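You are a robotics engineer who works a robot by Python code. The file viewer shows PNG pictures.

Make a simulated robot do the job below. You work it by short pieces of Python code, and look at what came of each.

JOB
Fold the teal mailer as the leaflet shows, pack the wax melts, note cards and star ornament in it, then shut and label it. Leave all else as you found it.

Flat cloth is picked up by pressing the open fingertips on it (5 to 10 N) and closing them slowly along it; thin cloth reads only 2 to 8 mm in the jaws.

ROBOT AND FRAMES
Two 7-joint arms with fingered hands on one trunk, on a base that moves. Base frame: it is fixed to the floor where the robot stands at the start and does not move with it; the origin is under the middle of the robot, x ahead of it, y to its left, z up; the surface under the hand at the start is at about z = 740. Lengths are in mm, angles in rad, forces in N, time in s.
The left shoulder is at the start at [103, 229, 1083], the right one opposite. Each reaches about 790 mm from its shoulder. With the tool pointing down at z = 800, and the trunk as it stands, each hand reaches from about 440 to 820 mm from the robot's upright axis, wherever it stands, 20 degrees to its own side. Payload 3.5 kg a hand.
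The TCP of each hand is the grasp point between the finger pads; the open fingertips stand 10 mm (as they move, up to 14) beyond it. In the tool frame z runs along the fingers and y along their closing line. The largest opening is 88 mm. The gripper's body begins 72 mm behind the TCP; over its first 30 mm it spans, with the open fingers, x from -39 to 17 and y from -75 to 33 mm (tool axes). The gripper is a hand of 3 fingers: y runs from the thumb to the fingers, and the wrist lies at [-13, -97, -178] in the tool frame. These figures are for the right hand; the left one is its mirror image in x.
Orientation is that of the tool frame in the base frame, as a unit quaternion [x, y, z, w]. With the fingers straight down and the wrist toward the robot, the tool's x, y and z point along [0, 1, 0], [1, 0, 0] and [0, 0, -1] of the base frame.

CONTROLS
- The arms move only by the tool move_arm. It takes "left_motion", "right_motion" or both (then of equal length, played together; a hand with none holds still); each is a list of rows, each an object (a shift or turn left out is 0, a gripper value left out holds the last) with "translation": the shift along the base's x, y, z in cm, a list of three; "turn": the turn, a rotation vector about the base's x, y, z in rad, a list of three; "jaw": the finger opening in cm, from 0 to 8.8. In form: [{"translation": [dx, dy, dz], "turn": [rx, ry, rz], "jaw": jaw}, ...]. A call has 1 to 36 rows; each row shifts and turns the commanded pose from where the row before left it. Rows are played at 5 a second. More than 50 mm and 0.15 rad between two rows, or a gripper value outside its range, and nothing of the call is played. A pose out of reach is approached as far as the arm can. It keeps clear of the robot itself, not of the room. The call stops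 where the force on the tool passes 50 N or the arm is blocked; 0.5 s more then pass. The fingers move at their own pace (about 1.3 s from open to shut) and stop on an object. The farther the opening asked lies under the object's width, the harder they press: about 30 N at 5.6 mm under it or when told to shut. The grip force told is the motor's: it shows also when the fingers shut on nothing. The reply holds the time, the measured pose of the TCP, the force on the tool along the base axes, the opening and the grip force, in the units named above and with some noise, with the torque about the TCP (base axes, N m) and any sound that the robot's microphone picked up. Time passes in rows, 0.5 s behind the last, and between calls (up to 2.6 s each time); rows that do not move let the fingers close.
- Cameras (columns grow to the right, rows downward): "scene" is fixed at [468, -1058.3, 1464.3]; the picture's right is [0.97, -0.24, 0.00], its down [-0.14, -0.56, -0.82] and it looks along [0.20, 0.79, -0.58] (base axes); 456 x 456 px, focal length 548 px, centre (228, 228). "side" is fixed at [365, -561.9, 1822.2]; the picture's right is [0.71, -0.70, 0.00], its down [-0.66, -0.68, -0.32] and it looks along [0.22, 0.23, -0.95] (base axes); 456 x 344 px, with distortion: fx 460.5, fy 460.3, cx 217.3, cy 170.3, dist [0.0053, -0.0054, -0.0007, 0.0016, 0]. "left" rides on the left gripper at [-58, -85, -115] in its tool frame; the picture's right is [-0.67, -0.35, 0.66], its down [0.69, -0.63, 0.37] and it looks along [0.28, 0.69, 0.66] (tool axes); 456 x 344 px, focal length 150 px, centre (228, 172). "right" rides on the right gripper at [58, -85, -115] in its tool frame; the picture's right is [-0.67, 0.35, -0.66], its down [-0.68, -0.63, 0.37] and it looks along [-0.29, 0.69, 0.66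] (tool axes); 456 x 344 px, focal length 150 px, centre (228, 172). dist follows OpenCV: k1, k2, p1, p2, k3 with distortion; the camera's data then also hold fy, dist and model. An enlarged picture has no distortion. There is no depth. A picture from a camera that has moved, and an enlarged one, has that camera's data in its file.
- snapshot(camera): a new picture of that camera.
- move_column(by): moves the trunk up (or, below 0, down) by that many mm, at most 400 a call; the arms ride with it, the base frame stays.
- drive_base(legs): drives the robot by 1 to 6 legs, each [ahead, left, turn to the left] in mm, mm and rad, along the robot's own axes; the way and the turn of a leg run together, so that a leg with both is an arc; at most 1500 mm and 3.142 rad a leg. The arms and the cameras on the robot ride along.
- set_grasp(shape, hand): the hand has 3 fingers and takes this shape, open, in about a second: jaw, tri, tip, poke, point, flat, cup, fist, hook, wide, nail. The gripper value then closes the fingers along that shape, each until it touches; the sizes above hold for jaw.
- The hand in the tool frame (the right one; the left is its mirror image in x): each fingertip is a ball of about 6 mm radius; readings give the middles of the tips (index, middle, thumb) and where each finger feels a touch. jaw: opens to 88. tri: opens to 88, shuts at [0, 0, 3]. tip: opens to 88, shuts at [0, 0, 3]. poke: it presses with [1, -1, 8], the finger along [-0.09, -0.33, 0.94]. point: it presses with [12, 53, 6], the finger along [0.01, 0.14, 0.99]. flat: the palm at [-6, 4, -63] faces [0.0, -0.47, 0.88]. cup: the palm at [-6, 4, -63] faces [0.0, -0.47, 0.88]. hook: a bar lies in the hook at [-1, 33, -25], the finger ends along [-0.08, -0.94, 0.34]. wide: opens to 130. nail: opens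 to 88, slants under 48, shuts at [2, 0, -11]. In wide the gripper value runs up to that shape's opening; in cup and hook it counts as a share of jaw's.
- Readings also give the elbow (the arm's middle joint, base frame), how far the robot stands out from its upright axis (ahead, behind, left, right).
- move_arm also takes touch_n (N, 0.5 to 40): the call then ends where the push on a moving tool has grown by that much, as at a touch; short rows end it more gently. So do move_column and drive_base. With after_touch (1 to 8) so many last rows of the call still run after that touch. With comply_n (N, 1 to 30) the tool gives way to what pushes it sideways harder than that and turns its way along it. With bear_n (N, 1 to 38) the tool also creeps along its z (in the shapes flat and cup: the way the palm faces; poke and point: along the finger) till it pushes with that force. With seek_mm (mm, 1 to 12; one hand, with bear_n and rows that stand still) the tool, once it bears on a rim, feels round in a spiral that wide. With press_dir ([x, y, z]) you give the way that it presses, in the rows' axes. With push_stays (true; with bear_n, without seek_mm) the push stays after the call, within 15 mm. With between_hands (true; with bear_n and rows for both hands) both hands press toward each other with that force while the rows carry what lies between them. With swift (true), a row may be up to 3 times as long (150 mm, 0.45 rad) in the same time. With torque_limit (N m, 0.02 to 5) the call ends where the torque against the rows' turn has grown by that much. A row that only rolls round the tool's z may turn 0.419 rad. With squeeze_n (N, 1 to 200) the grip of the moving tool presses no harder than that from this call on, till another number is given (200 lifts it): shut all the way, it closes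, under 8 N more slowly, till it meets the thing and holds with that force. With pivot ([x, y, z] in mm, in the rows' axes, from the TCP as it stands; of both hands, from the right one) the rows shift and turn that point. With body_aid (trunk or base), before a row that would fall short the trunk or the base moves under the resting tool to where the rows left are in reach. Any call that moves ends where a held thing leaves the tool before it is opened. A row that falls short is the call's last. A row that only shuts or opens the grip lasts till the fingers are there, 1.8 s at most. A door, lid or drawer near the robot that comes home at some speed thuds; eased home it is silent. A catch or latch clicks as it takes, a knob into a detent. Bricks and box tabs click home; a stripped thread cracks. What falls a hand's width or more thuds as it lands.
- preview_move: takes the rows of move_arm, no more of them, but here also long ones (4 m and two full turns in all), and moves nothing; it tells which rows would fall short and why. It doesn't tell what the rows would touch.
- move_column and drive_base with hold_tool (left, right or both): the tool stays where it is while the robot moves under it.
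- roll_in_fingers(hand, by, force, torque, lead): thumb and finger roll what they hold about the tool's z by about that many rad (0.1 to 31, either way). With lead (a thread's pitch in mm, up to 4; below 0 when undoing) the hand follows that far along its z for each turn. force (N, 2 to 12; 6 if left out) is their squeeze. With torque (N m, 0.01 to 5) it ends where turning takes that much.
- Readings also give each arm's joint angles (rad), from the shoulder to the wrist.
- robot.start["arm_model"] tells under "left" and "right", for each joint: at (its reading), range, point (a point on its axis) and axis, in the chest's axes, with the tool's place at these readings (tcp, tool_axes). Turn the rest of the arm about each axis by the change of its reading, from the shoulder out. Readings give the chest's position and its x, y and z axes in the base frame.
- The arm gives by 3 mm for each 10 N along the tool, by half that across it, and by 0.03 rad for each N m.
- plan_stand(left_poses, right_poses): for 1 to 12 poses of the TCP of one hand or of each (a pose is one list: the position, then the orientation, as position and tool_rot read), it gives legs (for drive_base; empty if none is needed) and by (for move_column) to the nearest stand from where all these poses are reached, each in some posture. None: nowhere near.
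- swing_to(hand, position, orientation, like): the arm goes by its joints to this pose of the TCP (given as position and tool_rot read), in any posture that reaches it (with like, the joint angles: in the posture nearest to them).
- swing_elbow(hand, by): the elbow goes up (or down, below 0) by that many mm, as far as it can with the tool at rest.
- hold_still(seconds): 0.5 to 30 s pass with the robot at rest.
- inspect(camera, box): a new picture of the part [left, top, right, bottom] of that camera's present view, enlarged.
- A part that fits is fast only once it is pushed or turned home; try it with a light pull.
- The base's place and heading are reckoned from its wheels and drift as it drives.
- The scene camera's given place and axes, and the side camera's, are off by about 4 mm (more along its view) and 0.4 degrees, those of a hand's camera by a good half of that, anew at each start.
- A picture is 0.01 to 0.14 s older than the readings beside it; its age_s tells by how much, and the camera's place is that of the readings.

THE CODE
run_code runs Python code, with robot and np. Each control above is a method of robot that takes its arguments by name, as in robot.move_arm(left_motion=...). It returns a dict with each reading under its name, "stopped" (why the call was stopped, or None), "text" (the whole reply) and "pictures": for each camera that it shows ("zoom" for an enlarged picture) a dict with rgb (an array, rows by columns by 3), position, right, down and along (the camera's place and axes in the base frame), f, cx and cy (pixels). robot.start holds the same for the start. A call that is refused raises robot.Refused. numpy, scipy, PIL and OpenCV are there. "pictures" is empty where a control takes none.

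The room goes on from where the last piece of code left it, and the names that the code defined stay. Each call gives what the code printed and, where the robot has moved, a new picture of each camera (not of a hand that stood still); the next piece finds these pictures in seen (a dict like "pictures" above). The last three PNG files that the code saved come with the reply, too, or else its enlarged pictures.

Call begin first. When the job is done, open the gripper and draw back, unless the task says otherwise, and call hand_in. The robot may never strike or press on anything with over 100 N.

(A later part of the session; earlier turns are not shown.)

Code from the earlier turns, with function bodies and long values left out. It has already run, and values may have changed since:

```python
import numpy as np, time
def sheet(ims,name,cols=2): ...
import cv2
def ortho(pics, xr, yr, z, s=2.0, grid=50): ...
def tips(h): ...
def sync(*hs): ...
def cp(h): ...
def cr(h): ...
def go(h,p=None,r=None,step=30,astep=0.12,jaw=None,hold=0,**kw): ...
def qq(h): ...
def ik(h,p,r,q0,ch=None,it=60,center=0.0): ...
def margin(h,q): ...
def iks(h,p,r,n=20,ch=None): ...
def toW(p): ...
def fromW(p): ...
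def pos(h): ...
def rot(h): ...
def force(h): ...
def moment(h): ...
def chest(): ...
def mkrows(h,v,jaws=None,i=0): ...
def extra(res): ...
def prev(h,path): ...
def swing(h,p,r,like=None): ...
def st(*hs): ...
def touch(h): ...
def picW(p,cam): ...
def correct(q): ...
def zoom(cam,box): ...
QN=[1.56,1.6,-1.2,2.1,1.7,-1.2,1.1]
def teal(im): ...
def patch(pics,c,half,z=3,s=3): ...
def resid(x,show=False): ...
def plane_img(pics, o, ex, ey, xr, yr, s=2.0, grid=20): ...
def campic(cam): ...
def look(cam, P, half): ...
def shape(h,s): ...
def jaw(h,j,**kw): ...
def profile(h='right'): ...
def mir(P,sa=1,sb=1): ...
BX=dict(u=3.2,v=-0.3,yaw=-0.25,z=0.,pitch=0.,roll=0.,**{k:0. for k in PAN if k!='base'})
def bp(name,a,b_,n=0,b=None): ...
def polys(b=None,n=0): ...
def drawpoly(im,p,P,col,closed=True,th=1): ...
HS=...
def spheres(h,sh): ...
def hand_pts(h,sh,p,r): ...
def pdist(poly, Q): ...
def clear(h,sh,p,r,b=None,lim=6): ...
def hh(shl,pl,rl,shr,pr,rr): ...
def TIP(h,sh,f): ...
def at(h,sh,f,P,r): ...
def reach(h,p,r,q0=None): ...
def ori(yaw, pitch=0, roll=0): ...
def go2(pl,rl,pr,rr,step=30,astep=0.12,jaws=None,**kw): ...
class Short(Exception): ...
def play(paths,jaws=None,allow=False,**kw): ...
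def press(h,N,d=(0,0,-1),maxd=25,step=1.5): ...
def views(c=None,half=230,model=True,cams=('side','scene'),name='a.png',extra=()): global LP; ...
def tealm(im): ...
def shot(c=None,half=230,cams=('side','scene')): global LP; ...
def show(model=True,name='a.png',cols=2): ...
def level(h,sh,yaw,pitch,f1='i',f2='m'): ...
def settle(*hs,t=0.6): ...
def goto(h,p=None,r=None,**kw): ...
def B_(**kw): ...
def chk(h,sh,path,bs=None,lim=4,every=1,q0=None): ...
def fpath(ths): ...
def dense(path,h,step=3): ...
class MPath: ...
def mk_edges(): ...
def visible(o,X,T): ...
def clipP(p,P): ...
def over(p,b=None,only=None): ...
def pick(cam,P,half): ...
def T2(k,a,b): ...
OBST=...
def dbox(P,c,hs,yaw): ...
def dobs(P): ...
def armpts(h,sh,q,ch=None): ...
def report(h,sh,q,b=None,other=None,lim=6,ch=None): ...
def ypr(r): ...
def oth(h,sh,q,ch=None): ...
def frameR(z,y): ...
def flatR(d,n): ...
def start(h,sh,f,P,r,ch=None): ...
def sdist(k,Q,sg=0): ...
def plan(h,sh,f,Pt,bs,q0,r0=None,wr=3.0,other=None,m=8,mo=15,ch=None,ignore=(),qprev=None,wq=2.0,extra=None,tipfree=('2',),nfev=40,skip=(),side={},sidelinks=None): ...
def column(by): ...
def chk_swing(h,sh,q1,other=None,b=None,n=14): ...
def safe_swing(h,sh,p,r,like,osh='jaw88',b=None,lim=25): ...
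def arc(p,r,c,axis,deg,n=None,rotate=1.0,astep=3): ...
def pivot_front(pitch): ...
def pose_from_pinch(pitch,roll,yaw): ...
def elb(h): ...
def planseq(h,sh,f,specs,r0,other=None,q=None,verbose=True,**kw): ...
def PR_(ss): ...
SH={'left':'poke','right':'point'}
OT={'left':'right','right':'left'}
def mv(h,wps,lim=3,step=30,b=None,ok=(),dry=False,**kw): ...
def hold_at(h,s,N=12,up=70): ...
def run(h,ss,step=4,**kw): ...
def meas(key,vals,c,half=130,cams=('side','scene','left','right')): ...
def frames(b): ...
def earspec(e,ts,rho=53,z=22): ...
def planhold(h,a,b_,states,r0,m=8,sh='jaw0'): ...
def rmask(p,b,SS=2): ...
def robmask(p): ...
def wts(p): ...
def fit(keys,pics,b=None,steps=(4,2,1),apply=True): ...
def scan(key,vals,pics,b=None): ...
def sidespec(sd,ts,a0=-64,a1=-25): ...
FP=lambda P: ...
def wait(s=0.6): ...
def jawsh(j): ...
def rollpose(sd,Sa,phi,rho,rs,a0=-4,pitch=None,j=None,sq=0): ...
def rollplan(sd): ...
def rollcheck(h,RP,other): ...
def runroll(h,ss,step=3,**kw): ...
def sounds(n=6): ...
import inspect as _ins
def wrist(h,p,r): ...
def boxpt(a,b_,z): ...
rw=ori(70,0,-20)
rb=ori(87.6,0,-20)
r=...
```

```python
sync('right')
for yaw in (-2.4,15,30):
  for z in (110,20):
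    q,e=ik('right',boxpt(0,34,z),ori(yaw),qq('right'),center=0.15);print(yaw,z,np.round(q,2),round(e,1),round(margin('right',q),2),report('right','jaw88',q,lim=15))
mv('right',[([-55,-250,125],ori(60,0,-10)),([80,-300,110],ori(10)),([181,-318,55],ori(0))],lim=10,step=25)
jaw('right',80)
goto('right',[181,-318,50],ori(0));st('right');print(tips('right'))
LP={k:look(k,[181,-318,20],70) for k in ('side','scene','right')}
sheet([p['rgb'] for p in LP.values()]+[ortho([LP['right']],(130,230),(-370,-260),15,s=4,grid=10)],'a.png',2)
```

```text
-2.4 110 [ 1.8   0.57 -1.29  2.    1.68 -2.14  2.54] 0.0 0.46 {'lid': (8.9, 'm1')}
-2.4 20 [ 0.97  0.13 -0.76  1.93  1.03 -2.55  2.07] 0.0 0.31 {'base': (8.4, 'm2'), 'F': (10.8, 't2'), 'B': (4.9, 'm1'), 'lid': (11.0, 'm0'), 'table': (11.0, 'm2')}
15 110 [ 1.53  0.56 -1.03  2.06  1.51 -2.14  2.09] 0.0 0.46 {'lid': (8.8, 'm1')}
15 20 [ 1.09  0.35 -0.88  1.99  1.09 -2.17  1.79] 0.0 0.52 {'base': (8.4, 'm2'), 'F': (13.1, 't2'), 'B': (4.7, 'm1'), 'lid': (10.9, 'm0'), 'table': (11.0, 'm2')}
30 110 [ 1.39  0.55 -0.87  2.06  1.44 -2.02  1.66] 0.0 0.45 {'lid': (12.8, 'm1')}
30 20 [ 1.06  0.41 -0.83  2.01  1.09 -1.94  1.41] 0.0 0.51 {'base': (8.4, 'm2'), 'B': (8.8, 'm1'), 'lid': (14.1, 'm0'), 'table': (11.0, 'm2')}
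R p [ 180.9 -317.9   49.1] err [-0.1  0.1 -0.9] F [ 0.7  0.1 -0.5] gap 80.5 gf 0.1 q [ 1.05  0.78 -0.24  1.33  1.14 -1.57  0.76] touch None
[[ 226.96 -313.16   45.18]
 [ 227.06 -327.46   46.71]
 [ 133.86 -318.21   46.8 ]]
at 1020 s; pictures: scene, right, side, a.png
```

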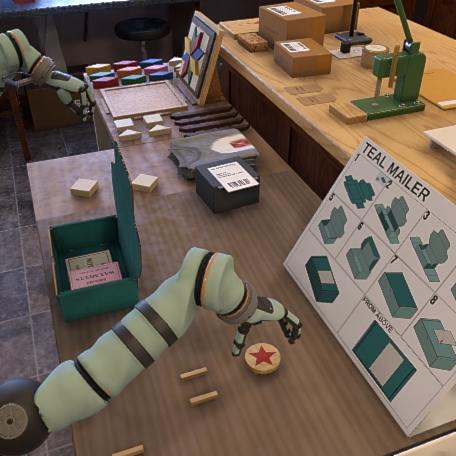

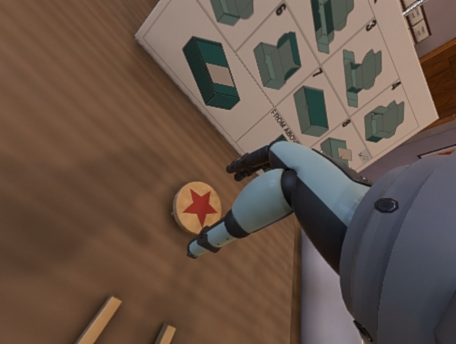

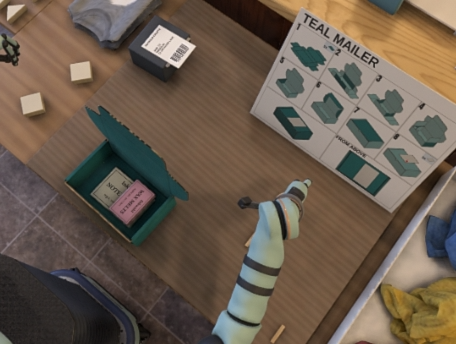

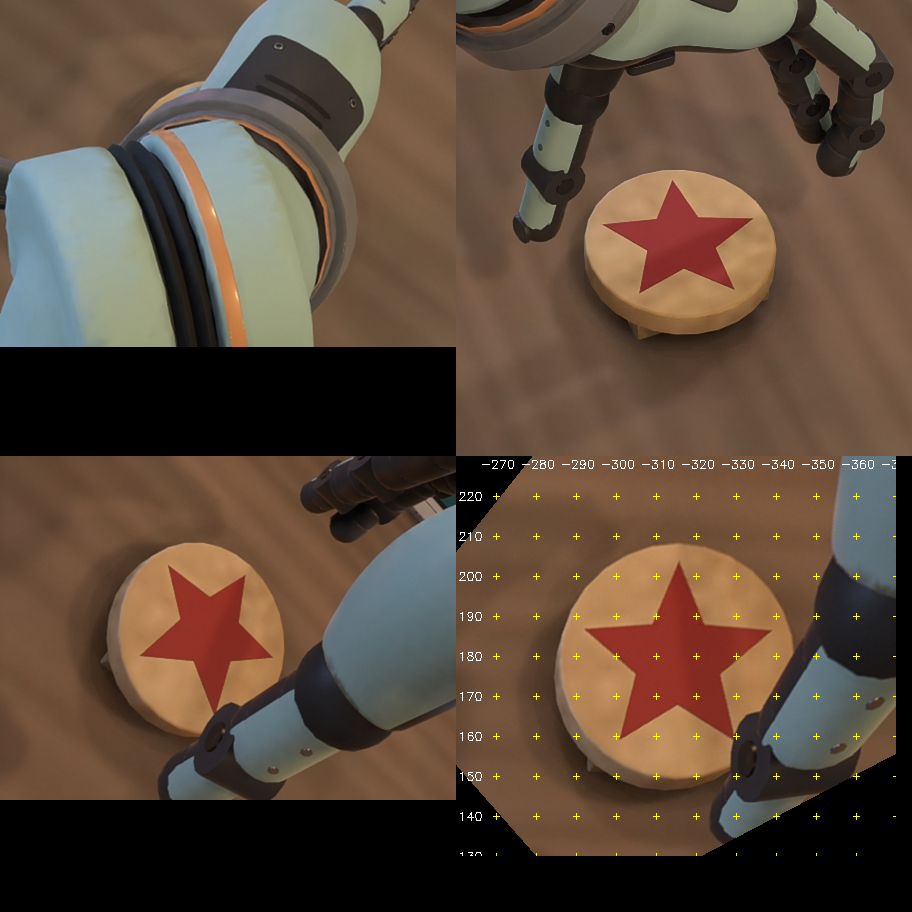

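```python
goto('right',[180,-316,24],ori(0),step=8)
go('right',[180,-316,15],ori(0),step=3,touch_n=4);wait();st('right');print(tips('right'))
jaw('right',68);wait(.5);print(tips('right'))
jaw('right',42,squeeze_n=7);wait();st('right');print(tips('right'))
sync('right')
go('right',cp('right')+[0,0,10],step=2.5);go('right',cp('right')+[0,0,30],step=7);wait();st('right')
LP={k:look(k,[181,-318,45],80) for k in ('scene','right')}
show(False)
```

```text
R p [ 180.5 -315.9   15.6] err [0.5 0.1 0.6] F [-0.9  0.3 -0.4] gap 80.5 gf 0.0 q [ 1.01  0.75 -0.26  1.29  1.09 -1.48  0.72] touch None
[[ 226.44 -311.11   11.21]
 [ 226.57 -325.41   12.64]
 [ 133.36 -316.29   13.82]]
[[ 220.74 -310.72   12.45]
 [ 220.17 -325.22   12.49]
 [ 140.07 -316.48   14.27]]
R p [ 180.6 -315.9   15.9] err [0.6 0.1 0.9] F [ 0.5 -0.6 -0.2] gap 55.0 gf 7.1 q [ 1.01  0.75 -0.26  1.29  1.09 -1.48  0.72] touch  [[4.8, 30.0, 3.9], [-8.7, 28.9, 3.7], [1.7, -27.3, 3.2]]
[[ 214.84 -311.25   12.69]
 [ 213.68 -326.45   13.03]
 [ 148.46 -316.07   13.22]]
R p [ 181.9 -316.9   53.9] err [ 1.3 -1.  -2. ] F [-0.4  0.4  0.3] gap 54.5 gf 6.4 q [ 1.06  0.78 -0.24  1.32  1.16 -1.59  0.77] touch  [[5.0, 30.1, 3.9], [-9.2, 29.0, 3.9], [0.3, -28.3, 2.4]]
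at 1030 s; pictures: scene, right, side, a.png
```

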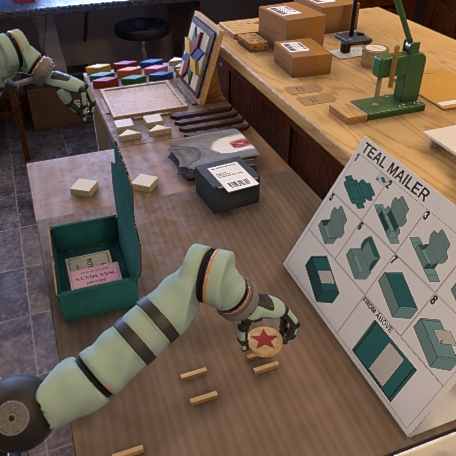

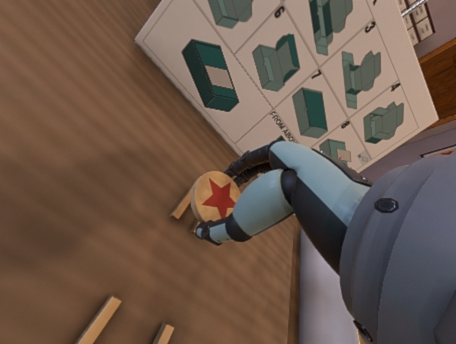

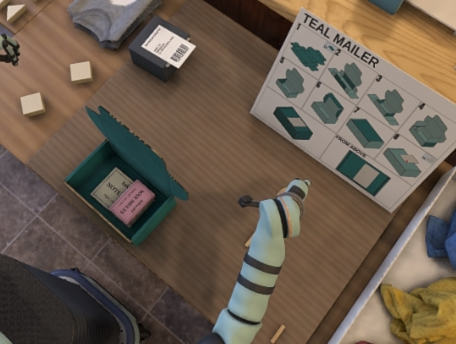

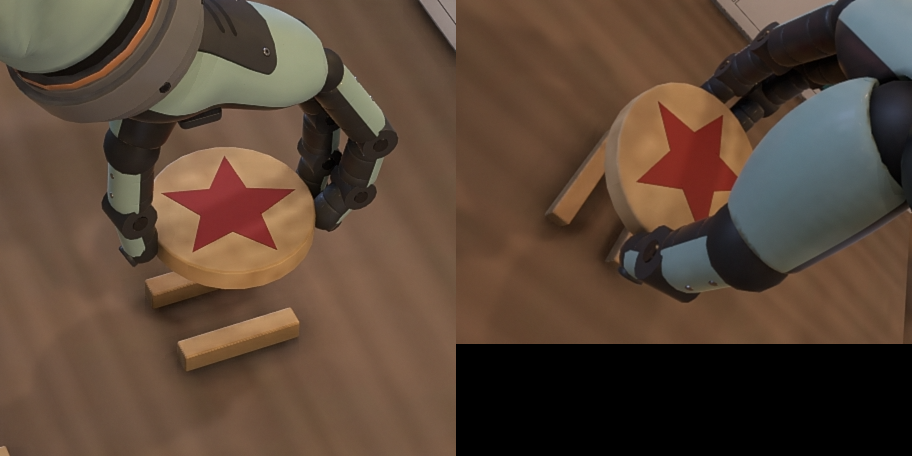

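```python
OBST['star']=((181,-318,4),(25,25,4),0);SH['right']='jaw40' if 'jaw40' in HS else 'jaw88'
SH['right']='jaw88';rs=ori(22)
mv('right',[([150,-310,110],ori(5)),([-55,-270,115],rs),(boxpt(-15,20,110),rs)],lim=8,step=22)
goto('right',boxpt(-2,35,70),rs,step=8);st('right')
LP={k:look(k,[-42,20,40],120) for k in ('side','scene','right','left')}
sheet([p['rgb'] for p in LP.values()][:3]+[ortho([LP['right']],(-120,40),(-100,110),31,s=2.2,grid=20)],'a.png',2)
```

```text
R p [-42.4  36.5  69.9] err [-0.3 -0.1 -0.1] F [0.3 1.2 0.5] gap 54.5 gf 7.2 q [ 1.28  0.46 -0.9   2.06  1.31 -2.14  1.81] touch  [[3.8, 29.7, 3.8], [-8.3, 29.0, 3.9], [0.7, -28.1, 2.9]]
at 1039 s; pictures: scene, right, side, a.png
```

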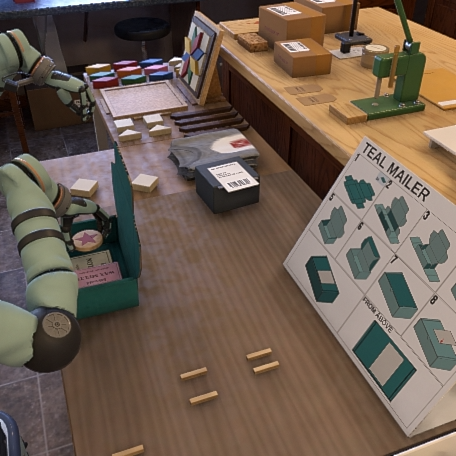

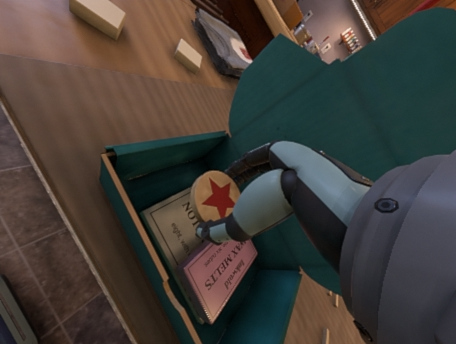

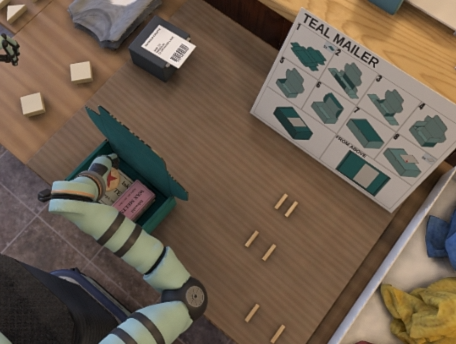

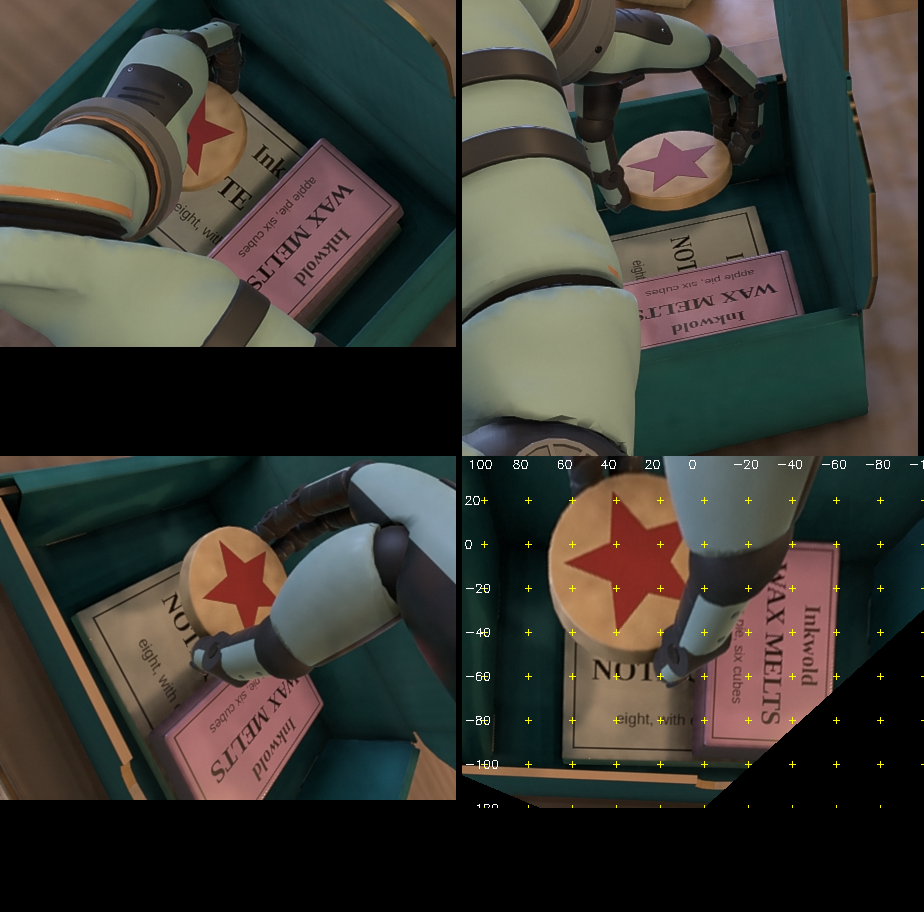

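```python
sync('right')
r=go('right',boxpt(-2,34,32),rs,step=6,touch_n=3);wait();st('right')
if not r['stopped']:
    r=go('right',boxpt(-2,34,17),rs,step=1.5,touch_n=2);wait();st('right');print(tips('right'))
    if r['stopped'] and 18<pos('right')[2]<27:
        jaw('right',68);wait();st('right')
        r=go('right',cp('right')+[0,0,70],step=6,touch_n=3)
        mv('right',[(boxpt(-15,20,120),rs),([-60,-230,150],ori(30))],lim=5)
LP={k:look(k,[-42,0,30],130) for k in ('side','scene','right','left')}
show(False)
```

```text
R p [-41.1  35.2  32.5] err [ 1.1 -0.3  0.5] F [-0.3  0.7  0. ] gap 54.5 gf 6.9 q [ 1.2   0.46 -0.95  2.03  1.17 -2.04  1.74] touch  [[4.3, 30.3, 4.1], [-8.1, 29.2, 2.6], [1.0, -27.9, 3.1]]
>> stopped in row 9 (right hand): the force on the tool changed by as much as was asked; the commanded pose now lies on the row's line, as far along as the tool got
R p [-40.8  34.7  22.9] err [0.  0.  0.1] F [-0.5  0.1 -0.4] gap 53.4 gf 7.1 q [ 1.19  0.46 -0.96  2.02  1.14 -2.01  1.72] touch  [[4.2, 29.5, 4.4], [-7.8, 29.0, 4.6], [-1.0, -27.3, 3.3]]
[[-12.43  51.49  19.06]
 [ -7.03  37.38  19.8 ]
 [-70.41  22.49  20.12]]
R p [-40.8  34.7  22.8] err [0. 0. 0.] F [-0.2  0.5 -0.8] gap 67.7 gf 0.0 q [ 1.19  0.46 -0.96  2.02  1.14 -2.01  1.72] touch None
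at 1052 s; pictures: scene, right, side, a.png
```

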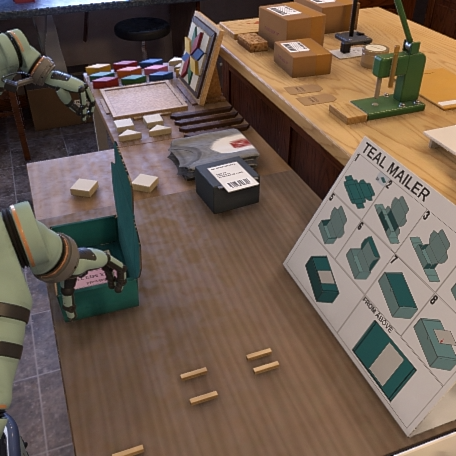

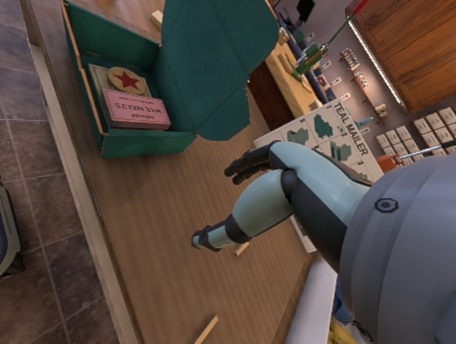

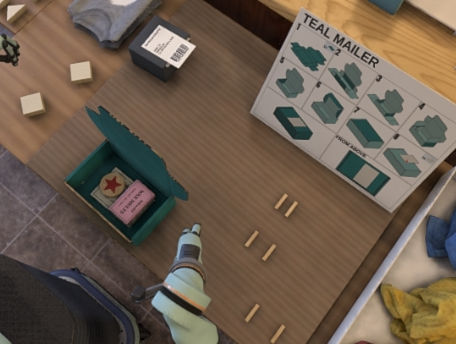

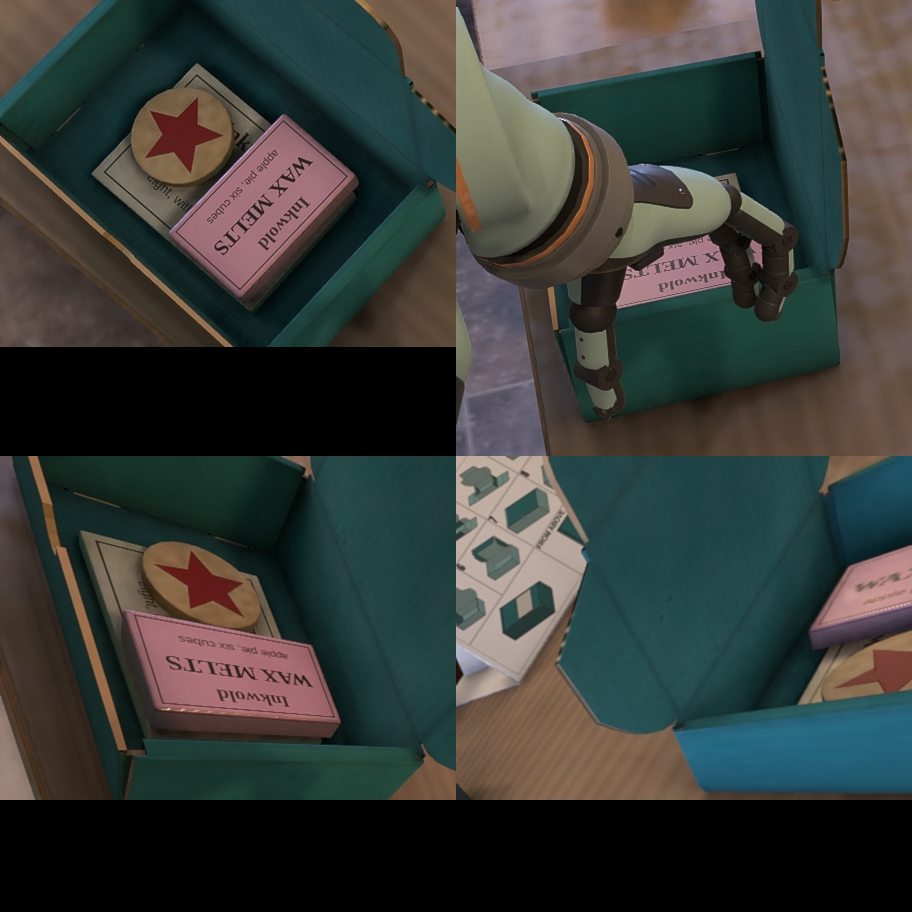

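```python
z1=zoom('side',[300,85,376,142]);z2=zoom('side',[335,110,411,167]);z3=zoom('side',[380,135,456,192]);z4=zoom('side',[325,140,401,197]);z5=zoom('side',[262,95,338,152]);z6=zoom('scene',[345,305,425,405])
sheet([z['rgb'] for z in (z1,z2,z3,z4,z5,z6)],'a.png',3)
```

```text
at 1052 s; pictures: a.png
```

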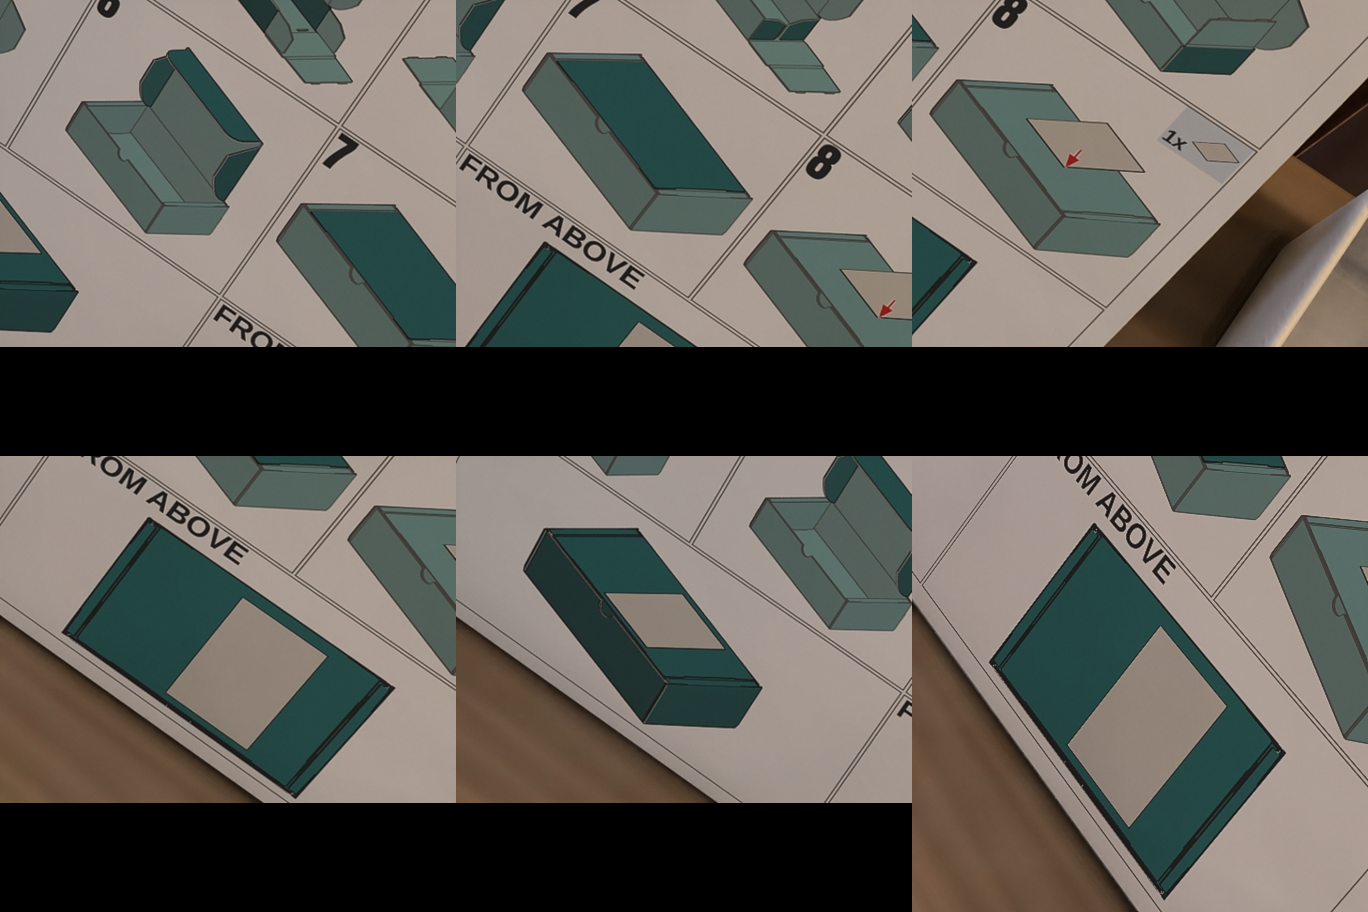

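```python
def rect(z,c,W=218,H=137,s=4,m=10):
    src=np.float32(c);dst=np.float32([[m,m],[m+W,m],[m+W,m+H],[m,m+H]])*s
    M=cv2.getPerspectiveTransform(src,dst);return cv2.warpPerspective(z['rgb'],M,((W+2*m)*s,(H+2*m)*s),flags=cv2.INTER_CUBIC),M
i1,M1=rect(z6,[(184,66),(373,297),(253,442),(78,207)])
i2,M2=rect(z4,[(150,61),(395,232),(296,342),(63,177)])
for im in (i1,i2):
    g=im.astype(float).mean(-1);m=(g>100).astype(np.uint8);m[:60]=0;m[-55:]=0;m[:,:60]=0;m[:,-60:]=0
    n,lab,stt,cen=cv2.connectedComponentsWithStats(m);k=1+stt[1:,4].argmax();print(stt[k,:4]/4-[10,10,0,0],cen[k]/4-10-[109,68.5])
sheet([i1,i2],'a.png',1)
```

```text
[ 89.5   11.75  75.5  115.25] [18.26  0.69]
[ 90.25  11.75  75.   114.25] [18.76  0.24]
at 1052 s; pictures: a.png
```

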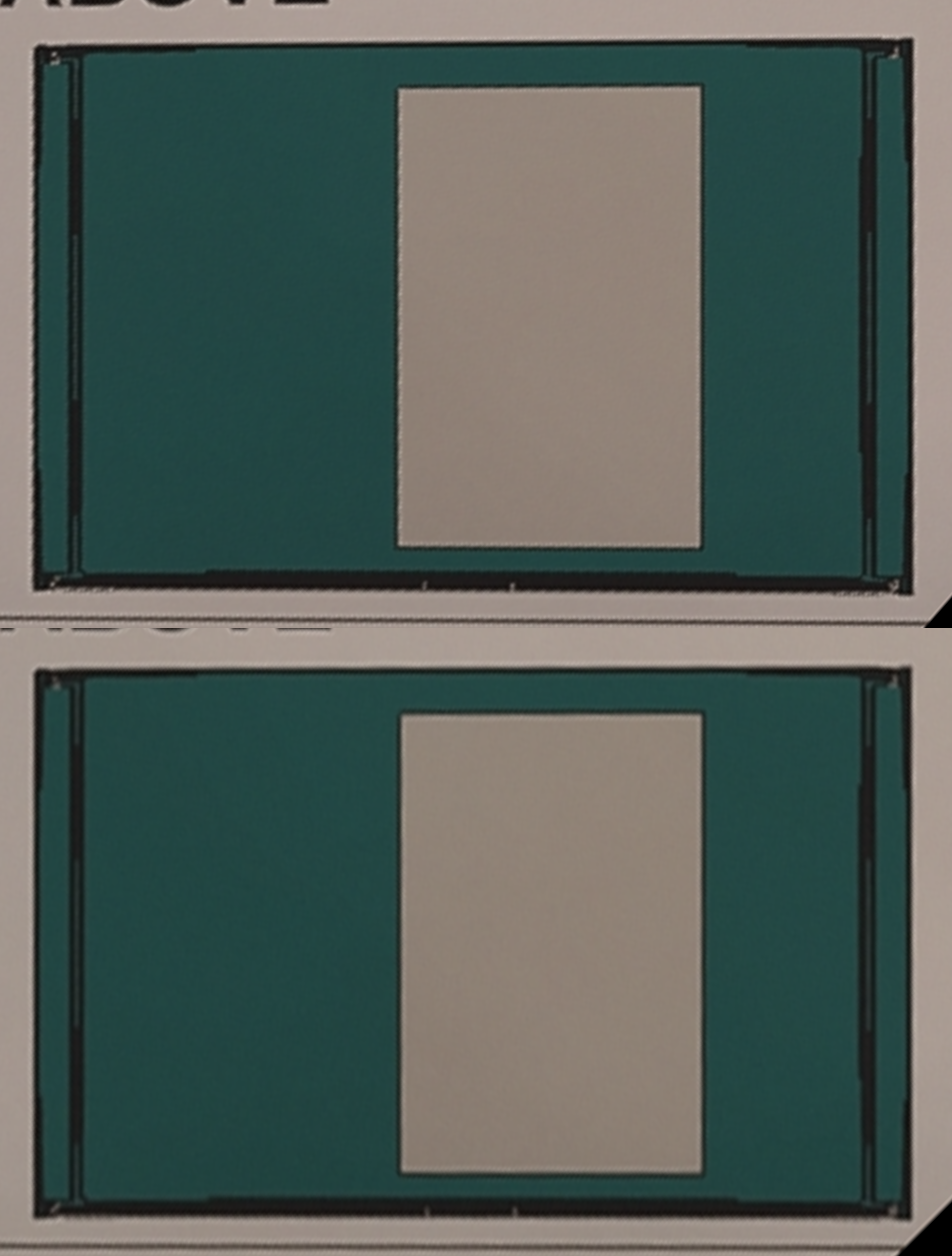

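```python
LABEL_AB=(-0.4,-18.5)
sync('left','right')
column(100);st()
pics=shot(half=170);fit(['u','v','yaw','lid','F','B'],pics);print({k:round(float(BX[k]),1) for k in ('u','v','yaw','lid','F','B','wL','wR','T')})
def setcont():
    OBST['c_cards']=(tuple(boxpt(-2,0,8.1)),(45,64,5.5),round(BX['yaw'],1))
    OBST['c_wax']=(tuple(boxpt(-0.5,-32,22.6)),(47,28,9),round(BX['yaw'],1))
    OBST['c_star']=(tuple(boxpt(-1,33,17)),(28,28,3.5),round(BX['yaw'],1))
setcont()
sheet([ortho([pics[0]],(-120,40),(-120,120),31,s=3,grid=20),ortho([pics[0]],(-120,40),(-120,120),13.6,s=3,grid=20)],'a.png',2)
```

```text
[] [-506.32    2.89  395.6 ]
L p [ 20.8 333.1 189.6] err [0. 0. 0.] F [-0.  -0.2  0.1] gap 0.0 gf 24.6 q [ 0.44  0.7   0.21  1.88  1.44 -1.58  0.27] touch None
R p [ -63.2 -230.8  148.5] err [0. 0. 0.] F [ 0.1  0.6 -0.9] gap 67.7 gf 0.0 q [ 0.43  0.74 -0.1   2.16  1.45 -1.84  0.71] touch None
{'u': -41.6, 'v': 2.5, 'yaw': -2.4, 'lid': -1.0, 'F': 86.0, 'B': 88.0}
{'u': -41.6, 'v': 2.5, 'yaw': -2.4, 'lid': -1.0, 'F': 86.0, 'B': 88.0, 'wL': 0.0, 'wR': 1.0, 'T': 0.0}
at 1055 s; pictures: scene, side, a.png
```

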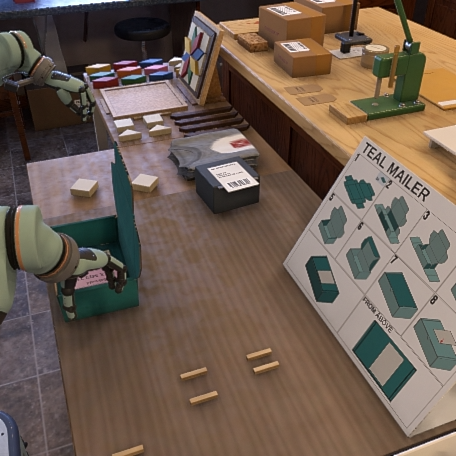

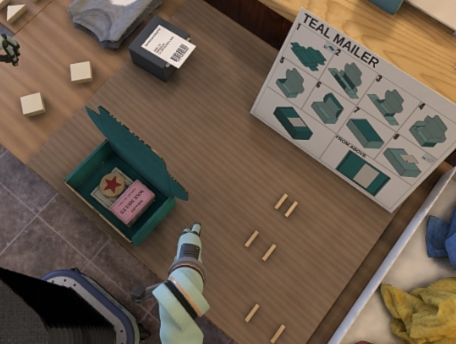

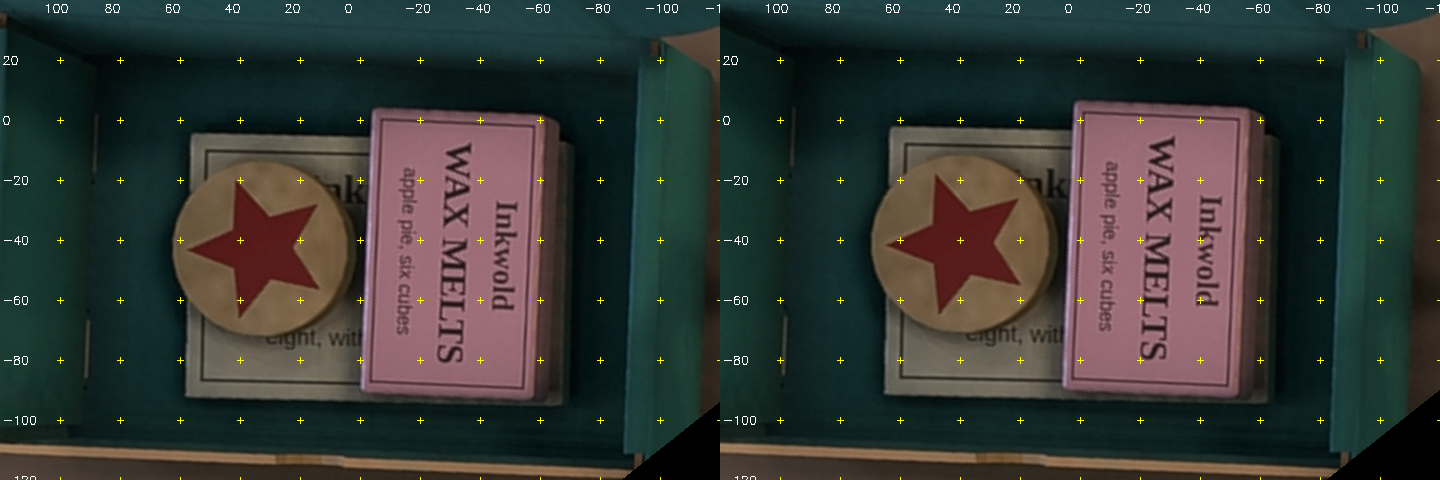

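```python
def setcont():
    y=round(BX['yaw'],1)
    OBST['c_cards']=(tuple(boxpt(-6,-3.5,8.1)),(45,64,5.5),y)
    OBST['c_wax']=(tuple(boxpt(-1,-34,22.6)),(47,28,9),y)
    OBST['c_star']=(tuple(boxpt(-1,32,17)),(28,28,3.5),y)
setcont()
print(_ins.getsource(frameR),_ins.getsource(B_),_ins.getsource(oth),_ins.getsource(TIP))
SG={'left':1,'right':-1};WK={'left':'wL','right':'wR'}
def wingpose(h,b,s=96,d=37,al=15):
    R,t=frames(b)[WK[h]];sg=SG[h]
    e=np.cos(np.radians(al))*R[:,0]+np.sin(np.radians(al))*sg*R[:,1]
    r=frameR(-e,R[:,2]);P=bp(WK[h],130.8+s,sg*(97.7+d),0,b)
    return P-r.apply([0,0,3]),r
for du in (0,50):
  for h in ('left','right'):
    q=np.array(QN)*(1 if h=='right' else 1);q=qq(h)
    for w,ps in ((66,0),(95,0),(95,20),(92,40),(92,55)):
        b=B_(wL=w,wR=w,lid=ps,u=BX['u']+du);p,r=wingpose(h,b);q,e=ik(h,p,r,q,center=.3)
        print(du,h,w,ps,np.round(p),ypr(r),np.round(q,2),round(e,1),round(margin(h,q),2),{k:v for k,v in report(h,jawsh(3),q,b,lim=6).items() if k!=WK[h]})
```

```text
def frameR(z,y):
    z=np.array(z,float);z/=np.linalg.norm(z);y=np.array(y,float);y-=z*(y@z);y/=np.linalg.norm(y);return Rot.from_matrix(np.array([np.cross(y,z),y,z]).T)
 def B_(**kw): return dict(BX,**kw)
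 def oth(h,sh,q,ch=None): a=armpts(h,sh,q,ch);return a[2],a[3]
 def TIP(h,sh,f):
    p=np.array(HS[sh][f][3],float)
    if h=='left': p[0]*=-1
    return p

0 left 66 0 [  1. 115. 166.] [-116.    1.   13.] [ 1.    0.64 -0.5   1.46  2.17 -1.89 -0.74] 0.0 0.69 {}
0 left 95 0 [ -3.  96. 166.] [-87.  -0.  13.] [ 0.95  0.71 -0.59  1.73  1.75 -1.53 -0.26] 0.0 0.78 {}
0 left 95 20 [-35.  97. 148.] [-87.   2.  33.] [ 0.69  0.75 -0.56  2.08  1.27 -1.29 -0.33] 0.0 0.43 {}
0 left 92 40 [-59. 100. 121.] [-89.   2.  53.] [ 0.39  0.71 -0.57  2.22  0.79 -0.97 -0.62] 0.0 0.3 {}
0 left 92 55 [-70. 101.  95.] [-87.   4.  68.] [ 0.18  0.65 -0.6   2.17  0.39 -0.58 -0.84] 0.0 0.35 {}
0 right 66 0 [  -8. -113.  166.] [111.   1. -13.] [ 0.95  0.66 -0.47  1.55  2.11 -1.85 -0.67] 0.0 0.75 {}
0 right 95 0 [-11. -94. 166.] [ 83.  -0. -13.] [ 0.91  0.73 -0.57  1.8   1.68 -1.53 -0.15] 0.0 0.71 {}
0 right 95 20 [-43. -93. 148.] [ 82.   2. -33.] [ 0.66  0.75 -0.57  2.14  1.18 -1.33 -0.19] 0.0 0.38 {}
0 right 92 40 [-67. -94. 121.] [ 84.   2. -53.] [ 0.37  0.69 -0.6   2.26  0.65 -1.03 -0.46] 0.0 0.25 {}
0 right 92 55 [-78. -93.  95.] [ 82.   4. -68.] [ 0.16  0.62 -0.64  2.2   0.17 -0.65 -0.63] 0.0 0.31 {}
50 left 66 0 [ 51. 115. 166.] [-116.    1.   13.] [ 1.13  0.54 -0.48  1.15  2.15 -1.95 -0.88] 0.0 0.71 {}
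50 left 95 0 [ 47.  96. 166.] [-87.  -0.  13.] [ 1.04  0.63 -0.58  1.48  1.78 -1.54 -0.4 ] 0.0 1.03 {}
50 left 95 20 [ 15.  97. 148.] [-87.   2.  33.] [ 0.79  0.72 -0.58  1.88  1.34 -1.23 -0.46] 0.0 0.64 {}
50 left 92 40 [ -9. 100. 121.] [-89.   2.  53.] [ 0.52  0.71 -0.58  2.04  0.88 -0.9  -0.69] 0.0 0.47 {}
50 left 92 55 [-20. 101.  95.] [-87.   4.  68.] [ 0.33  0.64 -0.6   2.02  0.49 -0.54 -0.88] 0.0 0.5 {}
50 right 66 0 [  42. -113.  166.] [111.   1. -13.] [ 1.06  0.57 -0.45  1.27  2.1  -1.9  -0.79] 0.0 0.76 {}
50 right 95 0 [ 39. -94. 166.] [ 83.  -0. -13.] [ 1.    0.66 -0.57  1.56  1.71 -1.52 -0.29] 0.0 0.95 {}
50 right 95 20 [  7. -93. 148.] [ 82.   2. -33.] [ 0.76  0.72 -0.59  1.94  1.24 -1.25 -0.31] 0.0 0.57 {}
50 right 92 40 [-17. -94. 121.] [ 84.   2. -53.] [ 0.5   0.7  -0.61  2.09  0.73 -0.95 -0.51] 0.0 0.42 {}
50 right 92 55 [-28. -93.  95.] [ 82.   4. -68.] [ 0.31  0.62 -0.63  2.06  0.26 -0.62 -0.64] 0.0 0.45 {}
at 1055 s; pictures: none, as the robot has not moved
```

```python
jaw('right',0,squeeze_n=25);SH['right']='jaw0';sync('left','right')
PS={}
for h in ('left','right'):
    sg=SG[h];r=ori(-sg*45,35)
    P=bp('F',-66.7-32,sg*75,-(1.3+6+8))
    q,_=ik(h,at(h,'jaw0','i',P,r),r,qq(h),center=.5)
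    s=plan(h,'jaw0','i',P,[BX],q,r,m=10,wr=10);PS[h]=s
    print(h,np.round(P),np.round(s['p']),ypr(s['r']),np.round(s['q'],2),report(h,'jaw0',s['q'],lim=14))
```

```text
left [-123.   81.   33.] [-126.   88.   32.] [-29.  51.  10.] [-0.2   0.32 -0.49  1.98  1.    0.02 -1.07] {'F': (1.1, 'm1'), 'IL': (13.7, 'm2')}
right [-130.  -69.   33.] [-132.  -76.   32.] [ 27.  52. -12.] [-0.22  0.29 -0.51  1.98  1.02  0.06 -1.18] {'F': (1.1, 'm1'), 'IR': (13.5, 'm2')}
at 1059 s; pictures: scene, right, side
```

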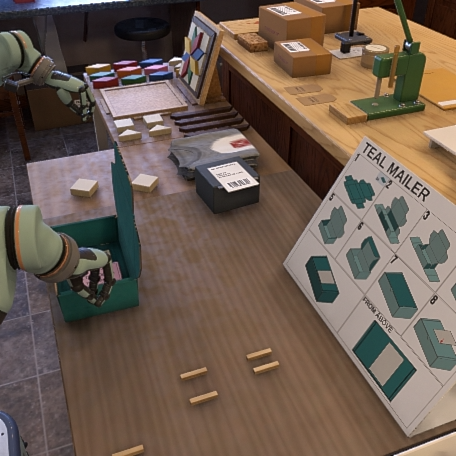

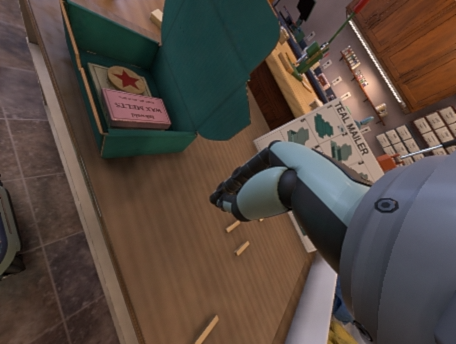

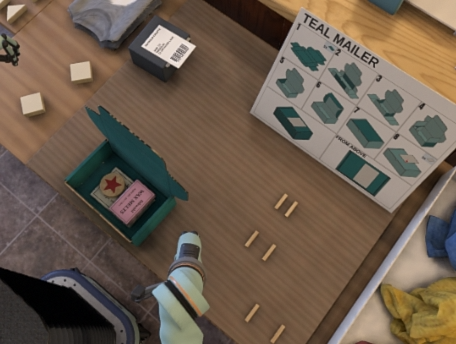

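```python
for h in ('left','right'):
    sg=SG[h];r=ori(-sg*85,0,sg*25)
    P=bp('F',-66.7-38,sg*75,-(1.3+6+8))
    p=at(h,'jaw0','m',P,r);q,e=ik(h,p,r,qq(h),center=.3);PS[h]=dict(p=p,r=r,q=q)
    print(h,np.round(p),np.round(q,2),round(margin(h,q),2),report(h,'jaw0',q,lim=14))
mv('right',[(PS['right']['p']+[-5,-40,80],PS['right']['r']),PS['right']['p']+[-3,0,35],PS['right']['p']],dry=True)
mv('left',[([-90,250,150],ori(-60,5,10)),(PS['left']['p']+[-5,40,80],PS['left']['r']),PS['left']['p']+[-3,0,35],PS['left']['p']],dry=True)
```

```text
left [-134.   85.   38.] [ 0.26  0.5  -0.54  2.17  1.02 -1.41 -0.39] 0.35 {'F': (8.0, 'm2')}
right [-140.  -73.   38.] [ 0.29  0.55 -0.6   2.18  0.99 -1.36 -0.33] 0.33 {'F': (8.0, 'm2')}
at 1059 s; pictures: scene, side
```

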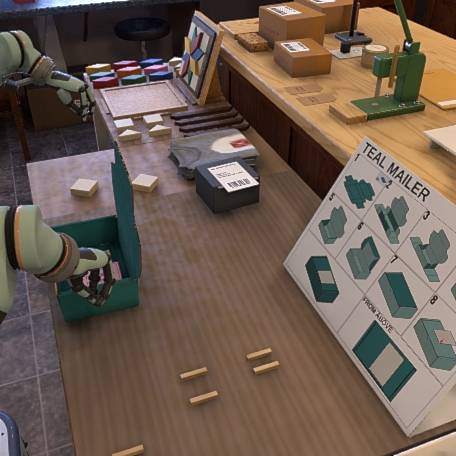

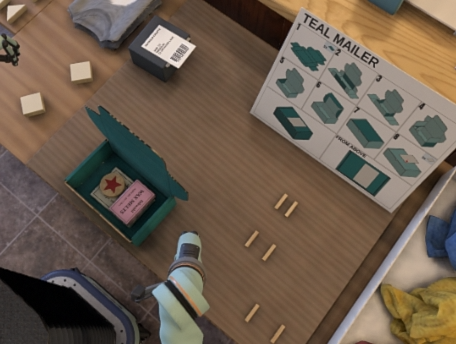

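```python
mv('right',[(PS['right']['p']+[-5,-40,80],PS['right']['r']),PS['right']['p']+[-3,0,35],PS['right']['p']])
mv('left',[([-90,250,150],ori(-60,5,10)),(PS['left']['p']+[-5,40,80],PS['left']['r']),PS['left']['p']+[-3,0,35],PS['left']['p']])
goto('left',PS['left']['p'],PS['left']['r']);goto('right',PS['right']['p'],PS['right']['r'])
pl=PS['left']['p'].copy();pr=PS['right']['p'].copy();pl[0]=pr[0]=-74
r=go2(pl,PS['left']['r'],pr,PS['right']['r'],step=3,touch_n=6);wait();st()
go2(cp('left')+[-15,0,0],cr('left'),cp('right')+[-15,0,0],cr('right'),step=5)
go2(cp('left')+[0,50,70],cr('left'),cp('right')+[0,-60,70],cr('right'),step=20)
BX['u']+=55;BX['yaw']=0
pics=shot(half=170);fit(['u','v','yaw'],pics,steps=(8,4,2,1));fit(['u','v','yaw','lid','F','B'],pics,steps=(2,1,.5));setcont();show()
```

```text
L p [-74.1  83.2  38.8] err [-0.1 -2.   1.1] F [-0.5  0.1 -1.2] gap 0.0 gf 24.7 q [ 0.35  0.37 -0.41  1.99  1.1  -1.48 -0.52] touch None
R p [-74.  -75.4  38.7] err [-0.  -2.4  1. ] F [-0.4  0.6  0.2] gap 0.2 gf 24.8 q [ 0.39  0.44 -0.48  1.99  1.09 -1.41 -0.47] touch None
{'u': 13.4, 'v': 1.5, 'yaw': -1.2}
{'u': 13.4, 'v': 1.5, 'yaw': -1.2, 'lid': -1.0, 'F': 86.0, 'B': 88.0}
at 1076 s; pictures: scene, right, left, side, a.png
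```

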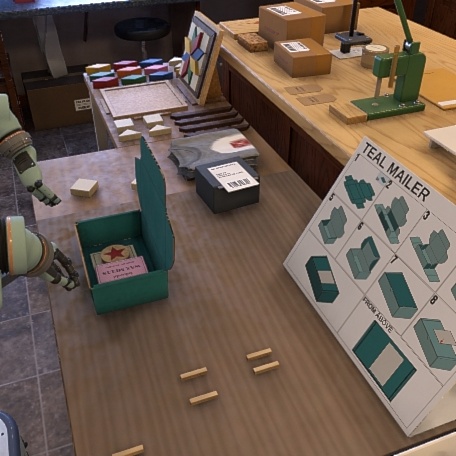

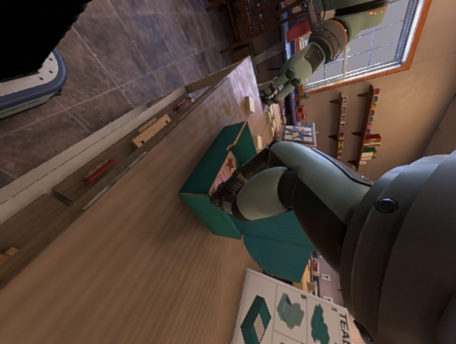

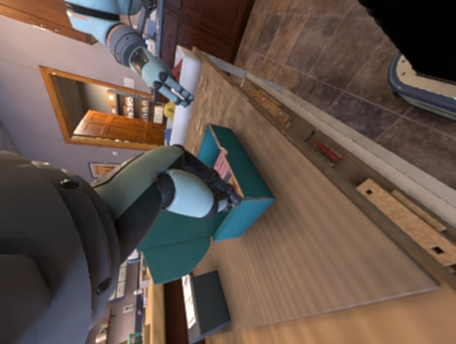

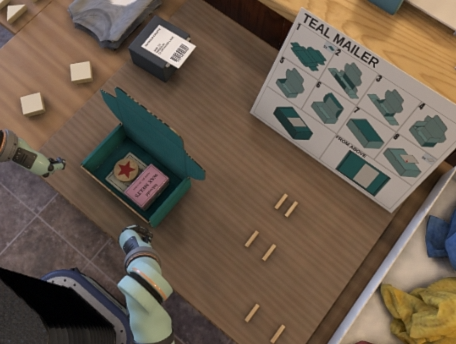

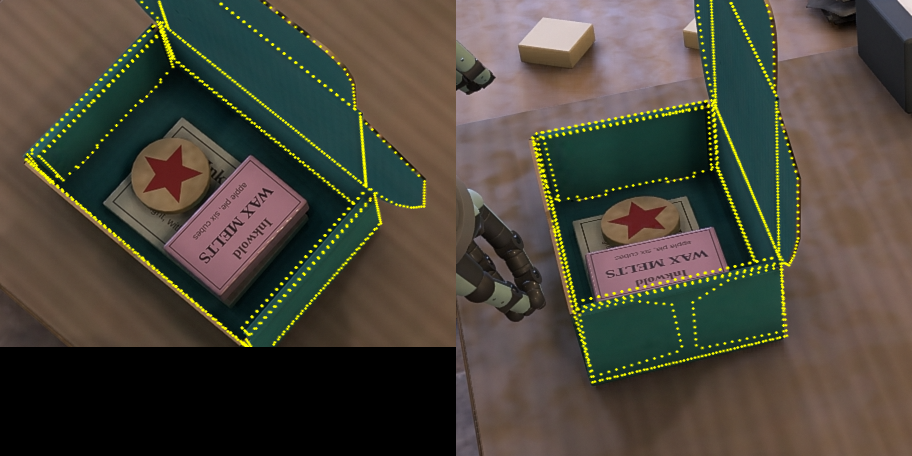

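```python
WS=[(0,0),(8,7),(16,12),(24,16),(33,18),(45,14),(58,9),(70,5),(82,2),(95,0)]
def wingplan(h,a=-35,bb=83,s=52,d=40):
    o=OT[h];sg=SG[h];k=WK[h]
    sts=[B_(**{k:w,'lid':BX['lid']+ps}) for w,ps in WS]
    H=planhold(o,a,sg*bb,[sts[0],sts[4],sts[-1],B_(**{k:105})],ori(sg*25,22,0),m=6)
    OO=oth(o,'jaw0',H['q'])
    specs=[(bp(k,130.8+s,sg*(97.7+d),-(7.3+14),sts[0]),sts[0])]+[(bp(k,130.8+s,sg*(97.7+d),-7.3,b),b) for b in sts]
    r0=frameR([-0.3,-sg*0.75,-0.6],[1,0,0])
    ss=planseq(h,'point','i',specs,r0,other=OO,side={k:-1},sidelinks=['i0','i1','i2'],wq=6)
    return H,ss
H,ss=wingplan('right')
print([np.round(s['q'],2) for s in (ss[0],ss[-1])])
```

```text
hold [-22.  26.  -6.] [ 0.95  0.34 -1.38  1.59  0.04 -1.19  1.93] [{'base': (-0.8, 't2'), 'F': (-7.1, 't1'), 'PR': (5.7, 'i0'), 'IR': (1.6, 'i1'), 'c_cards': (3.6, 'm2'), 'table': (1.8, 't2')}, {'base': (-0.8, 't2'), 'F': (-7.1, 't1'), 'PR': (5.7, 'i0'), 'IR': (1.6, 'i1'), 'c_cards': (3.6, 'm2'), 'table': (1.8, 't2')}, {'base': (-0.8, 't2'), 'F': (-7.1, 't1'), 'PR': (5.7, 'i0'), 'IR': (1.6, 'i1'), 'c_cards': (3.6, 'm2'), 'table': (1.8, 't2')}, {'base': (-0.8, 't2'), 'F': (-7.1, 't1'), 'PR': (5.7, 'i0'), 'IR': (1.6, 'i1'), 'c_cards': (3.6, 'm2'), 'table': (1.8, 't2')}]
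[ 104. -138.  117.] [ -1. -20.  54.] mg 0.73 c 0.5 {'wR': (1.9, 't2')}
[  90. -138.  118.] [  1. -21.  53.] mg 0.7 c 0.4 {'wR': (0.1, 'i2')}
[  78. -138.  118.] [  2. -21.  53.] mg 0.69 c 0.2 {'wR': (0.0, 'i2')}
[  68. -138.  117.] [  2. -21.  53.] mg 0.7 c 0.2 {'wR': (0.0, 'i2')}
[  59. -137.  115.] [  2. -21.  53.] mg 0.7 c 0.2 {'wR': (0.0, 'i2')}
[  51. -135.  112.] [  2. -21.  53.] mg 0.71 c 0.2 {'wR': (0.0, 'i2')}
[  47. -131.  113.] [  3. -21.  53.] mg 0.73 c 0.2 {'wR': (0.0, 'i2')}
[  45. -125.  115.] [  3. -20.  54.] mg 0.75 c 0.2 {'wR': (0.0, 'i2')}
[  43. -118.  117.] [  3. -19.  54.] mg 0.77 c 0.2 {'wR': (0.0, 'i2')}
[  42. -110.  119.] [  4. -19.  54.] mg 0.79 c 0.2 {'wR': (0.0, 'i2')}
[  42. -101.  120.] [  4. -18.  54.] mg 0.82 c 0.2 {'wR': (0.0, 'i2')}
[array([ 0.82,  0.8 , -0.58,  1.25,  2.13, -1.12,  0.57]), array([ 0.71,  0.86, -0.6 ,  1.54,  2.05, -1.04,  0.66])]
at 1076 s; pictures: none, as the robot has not moved
```

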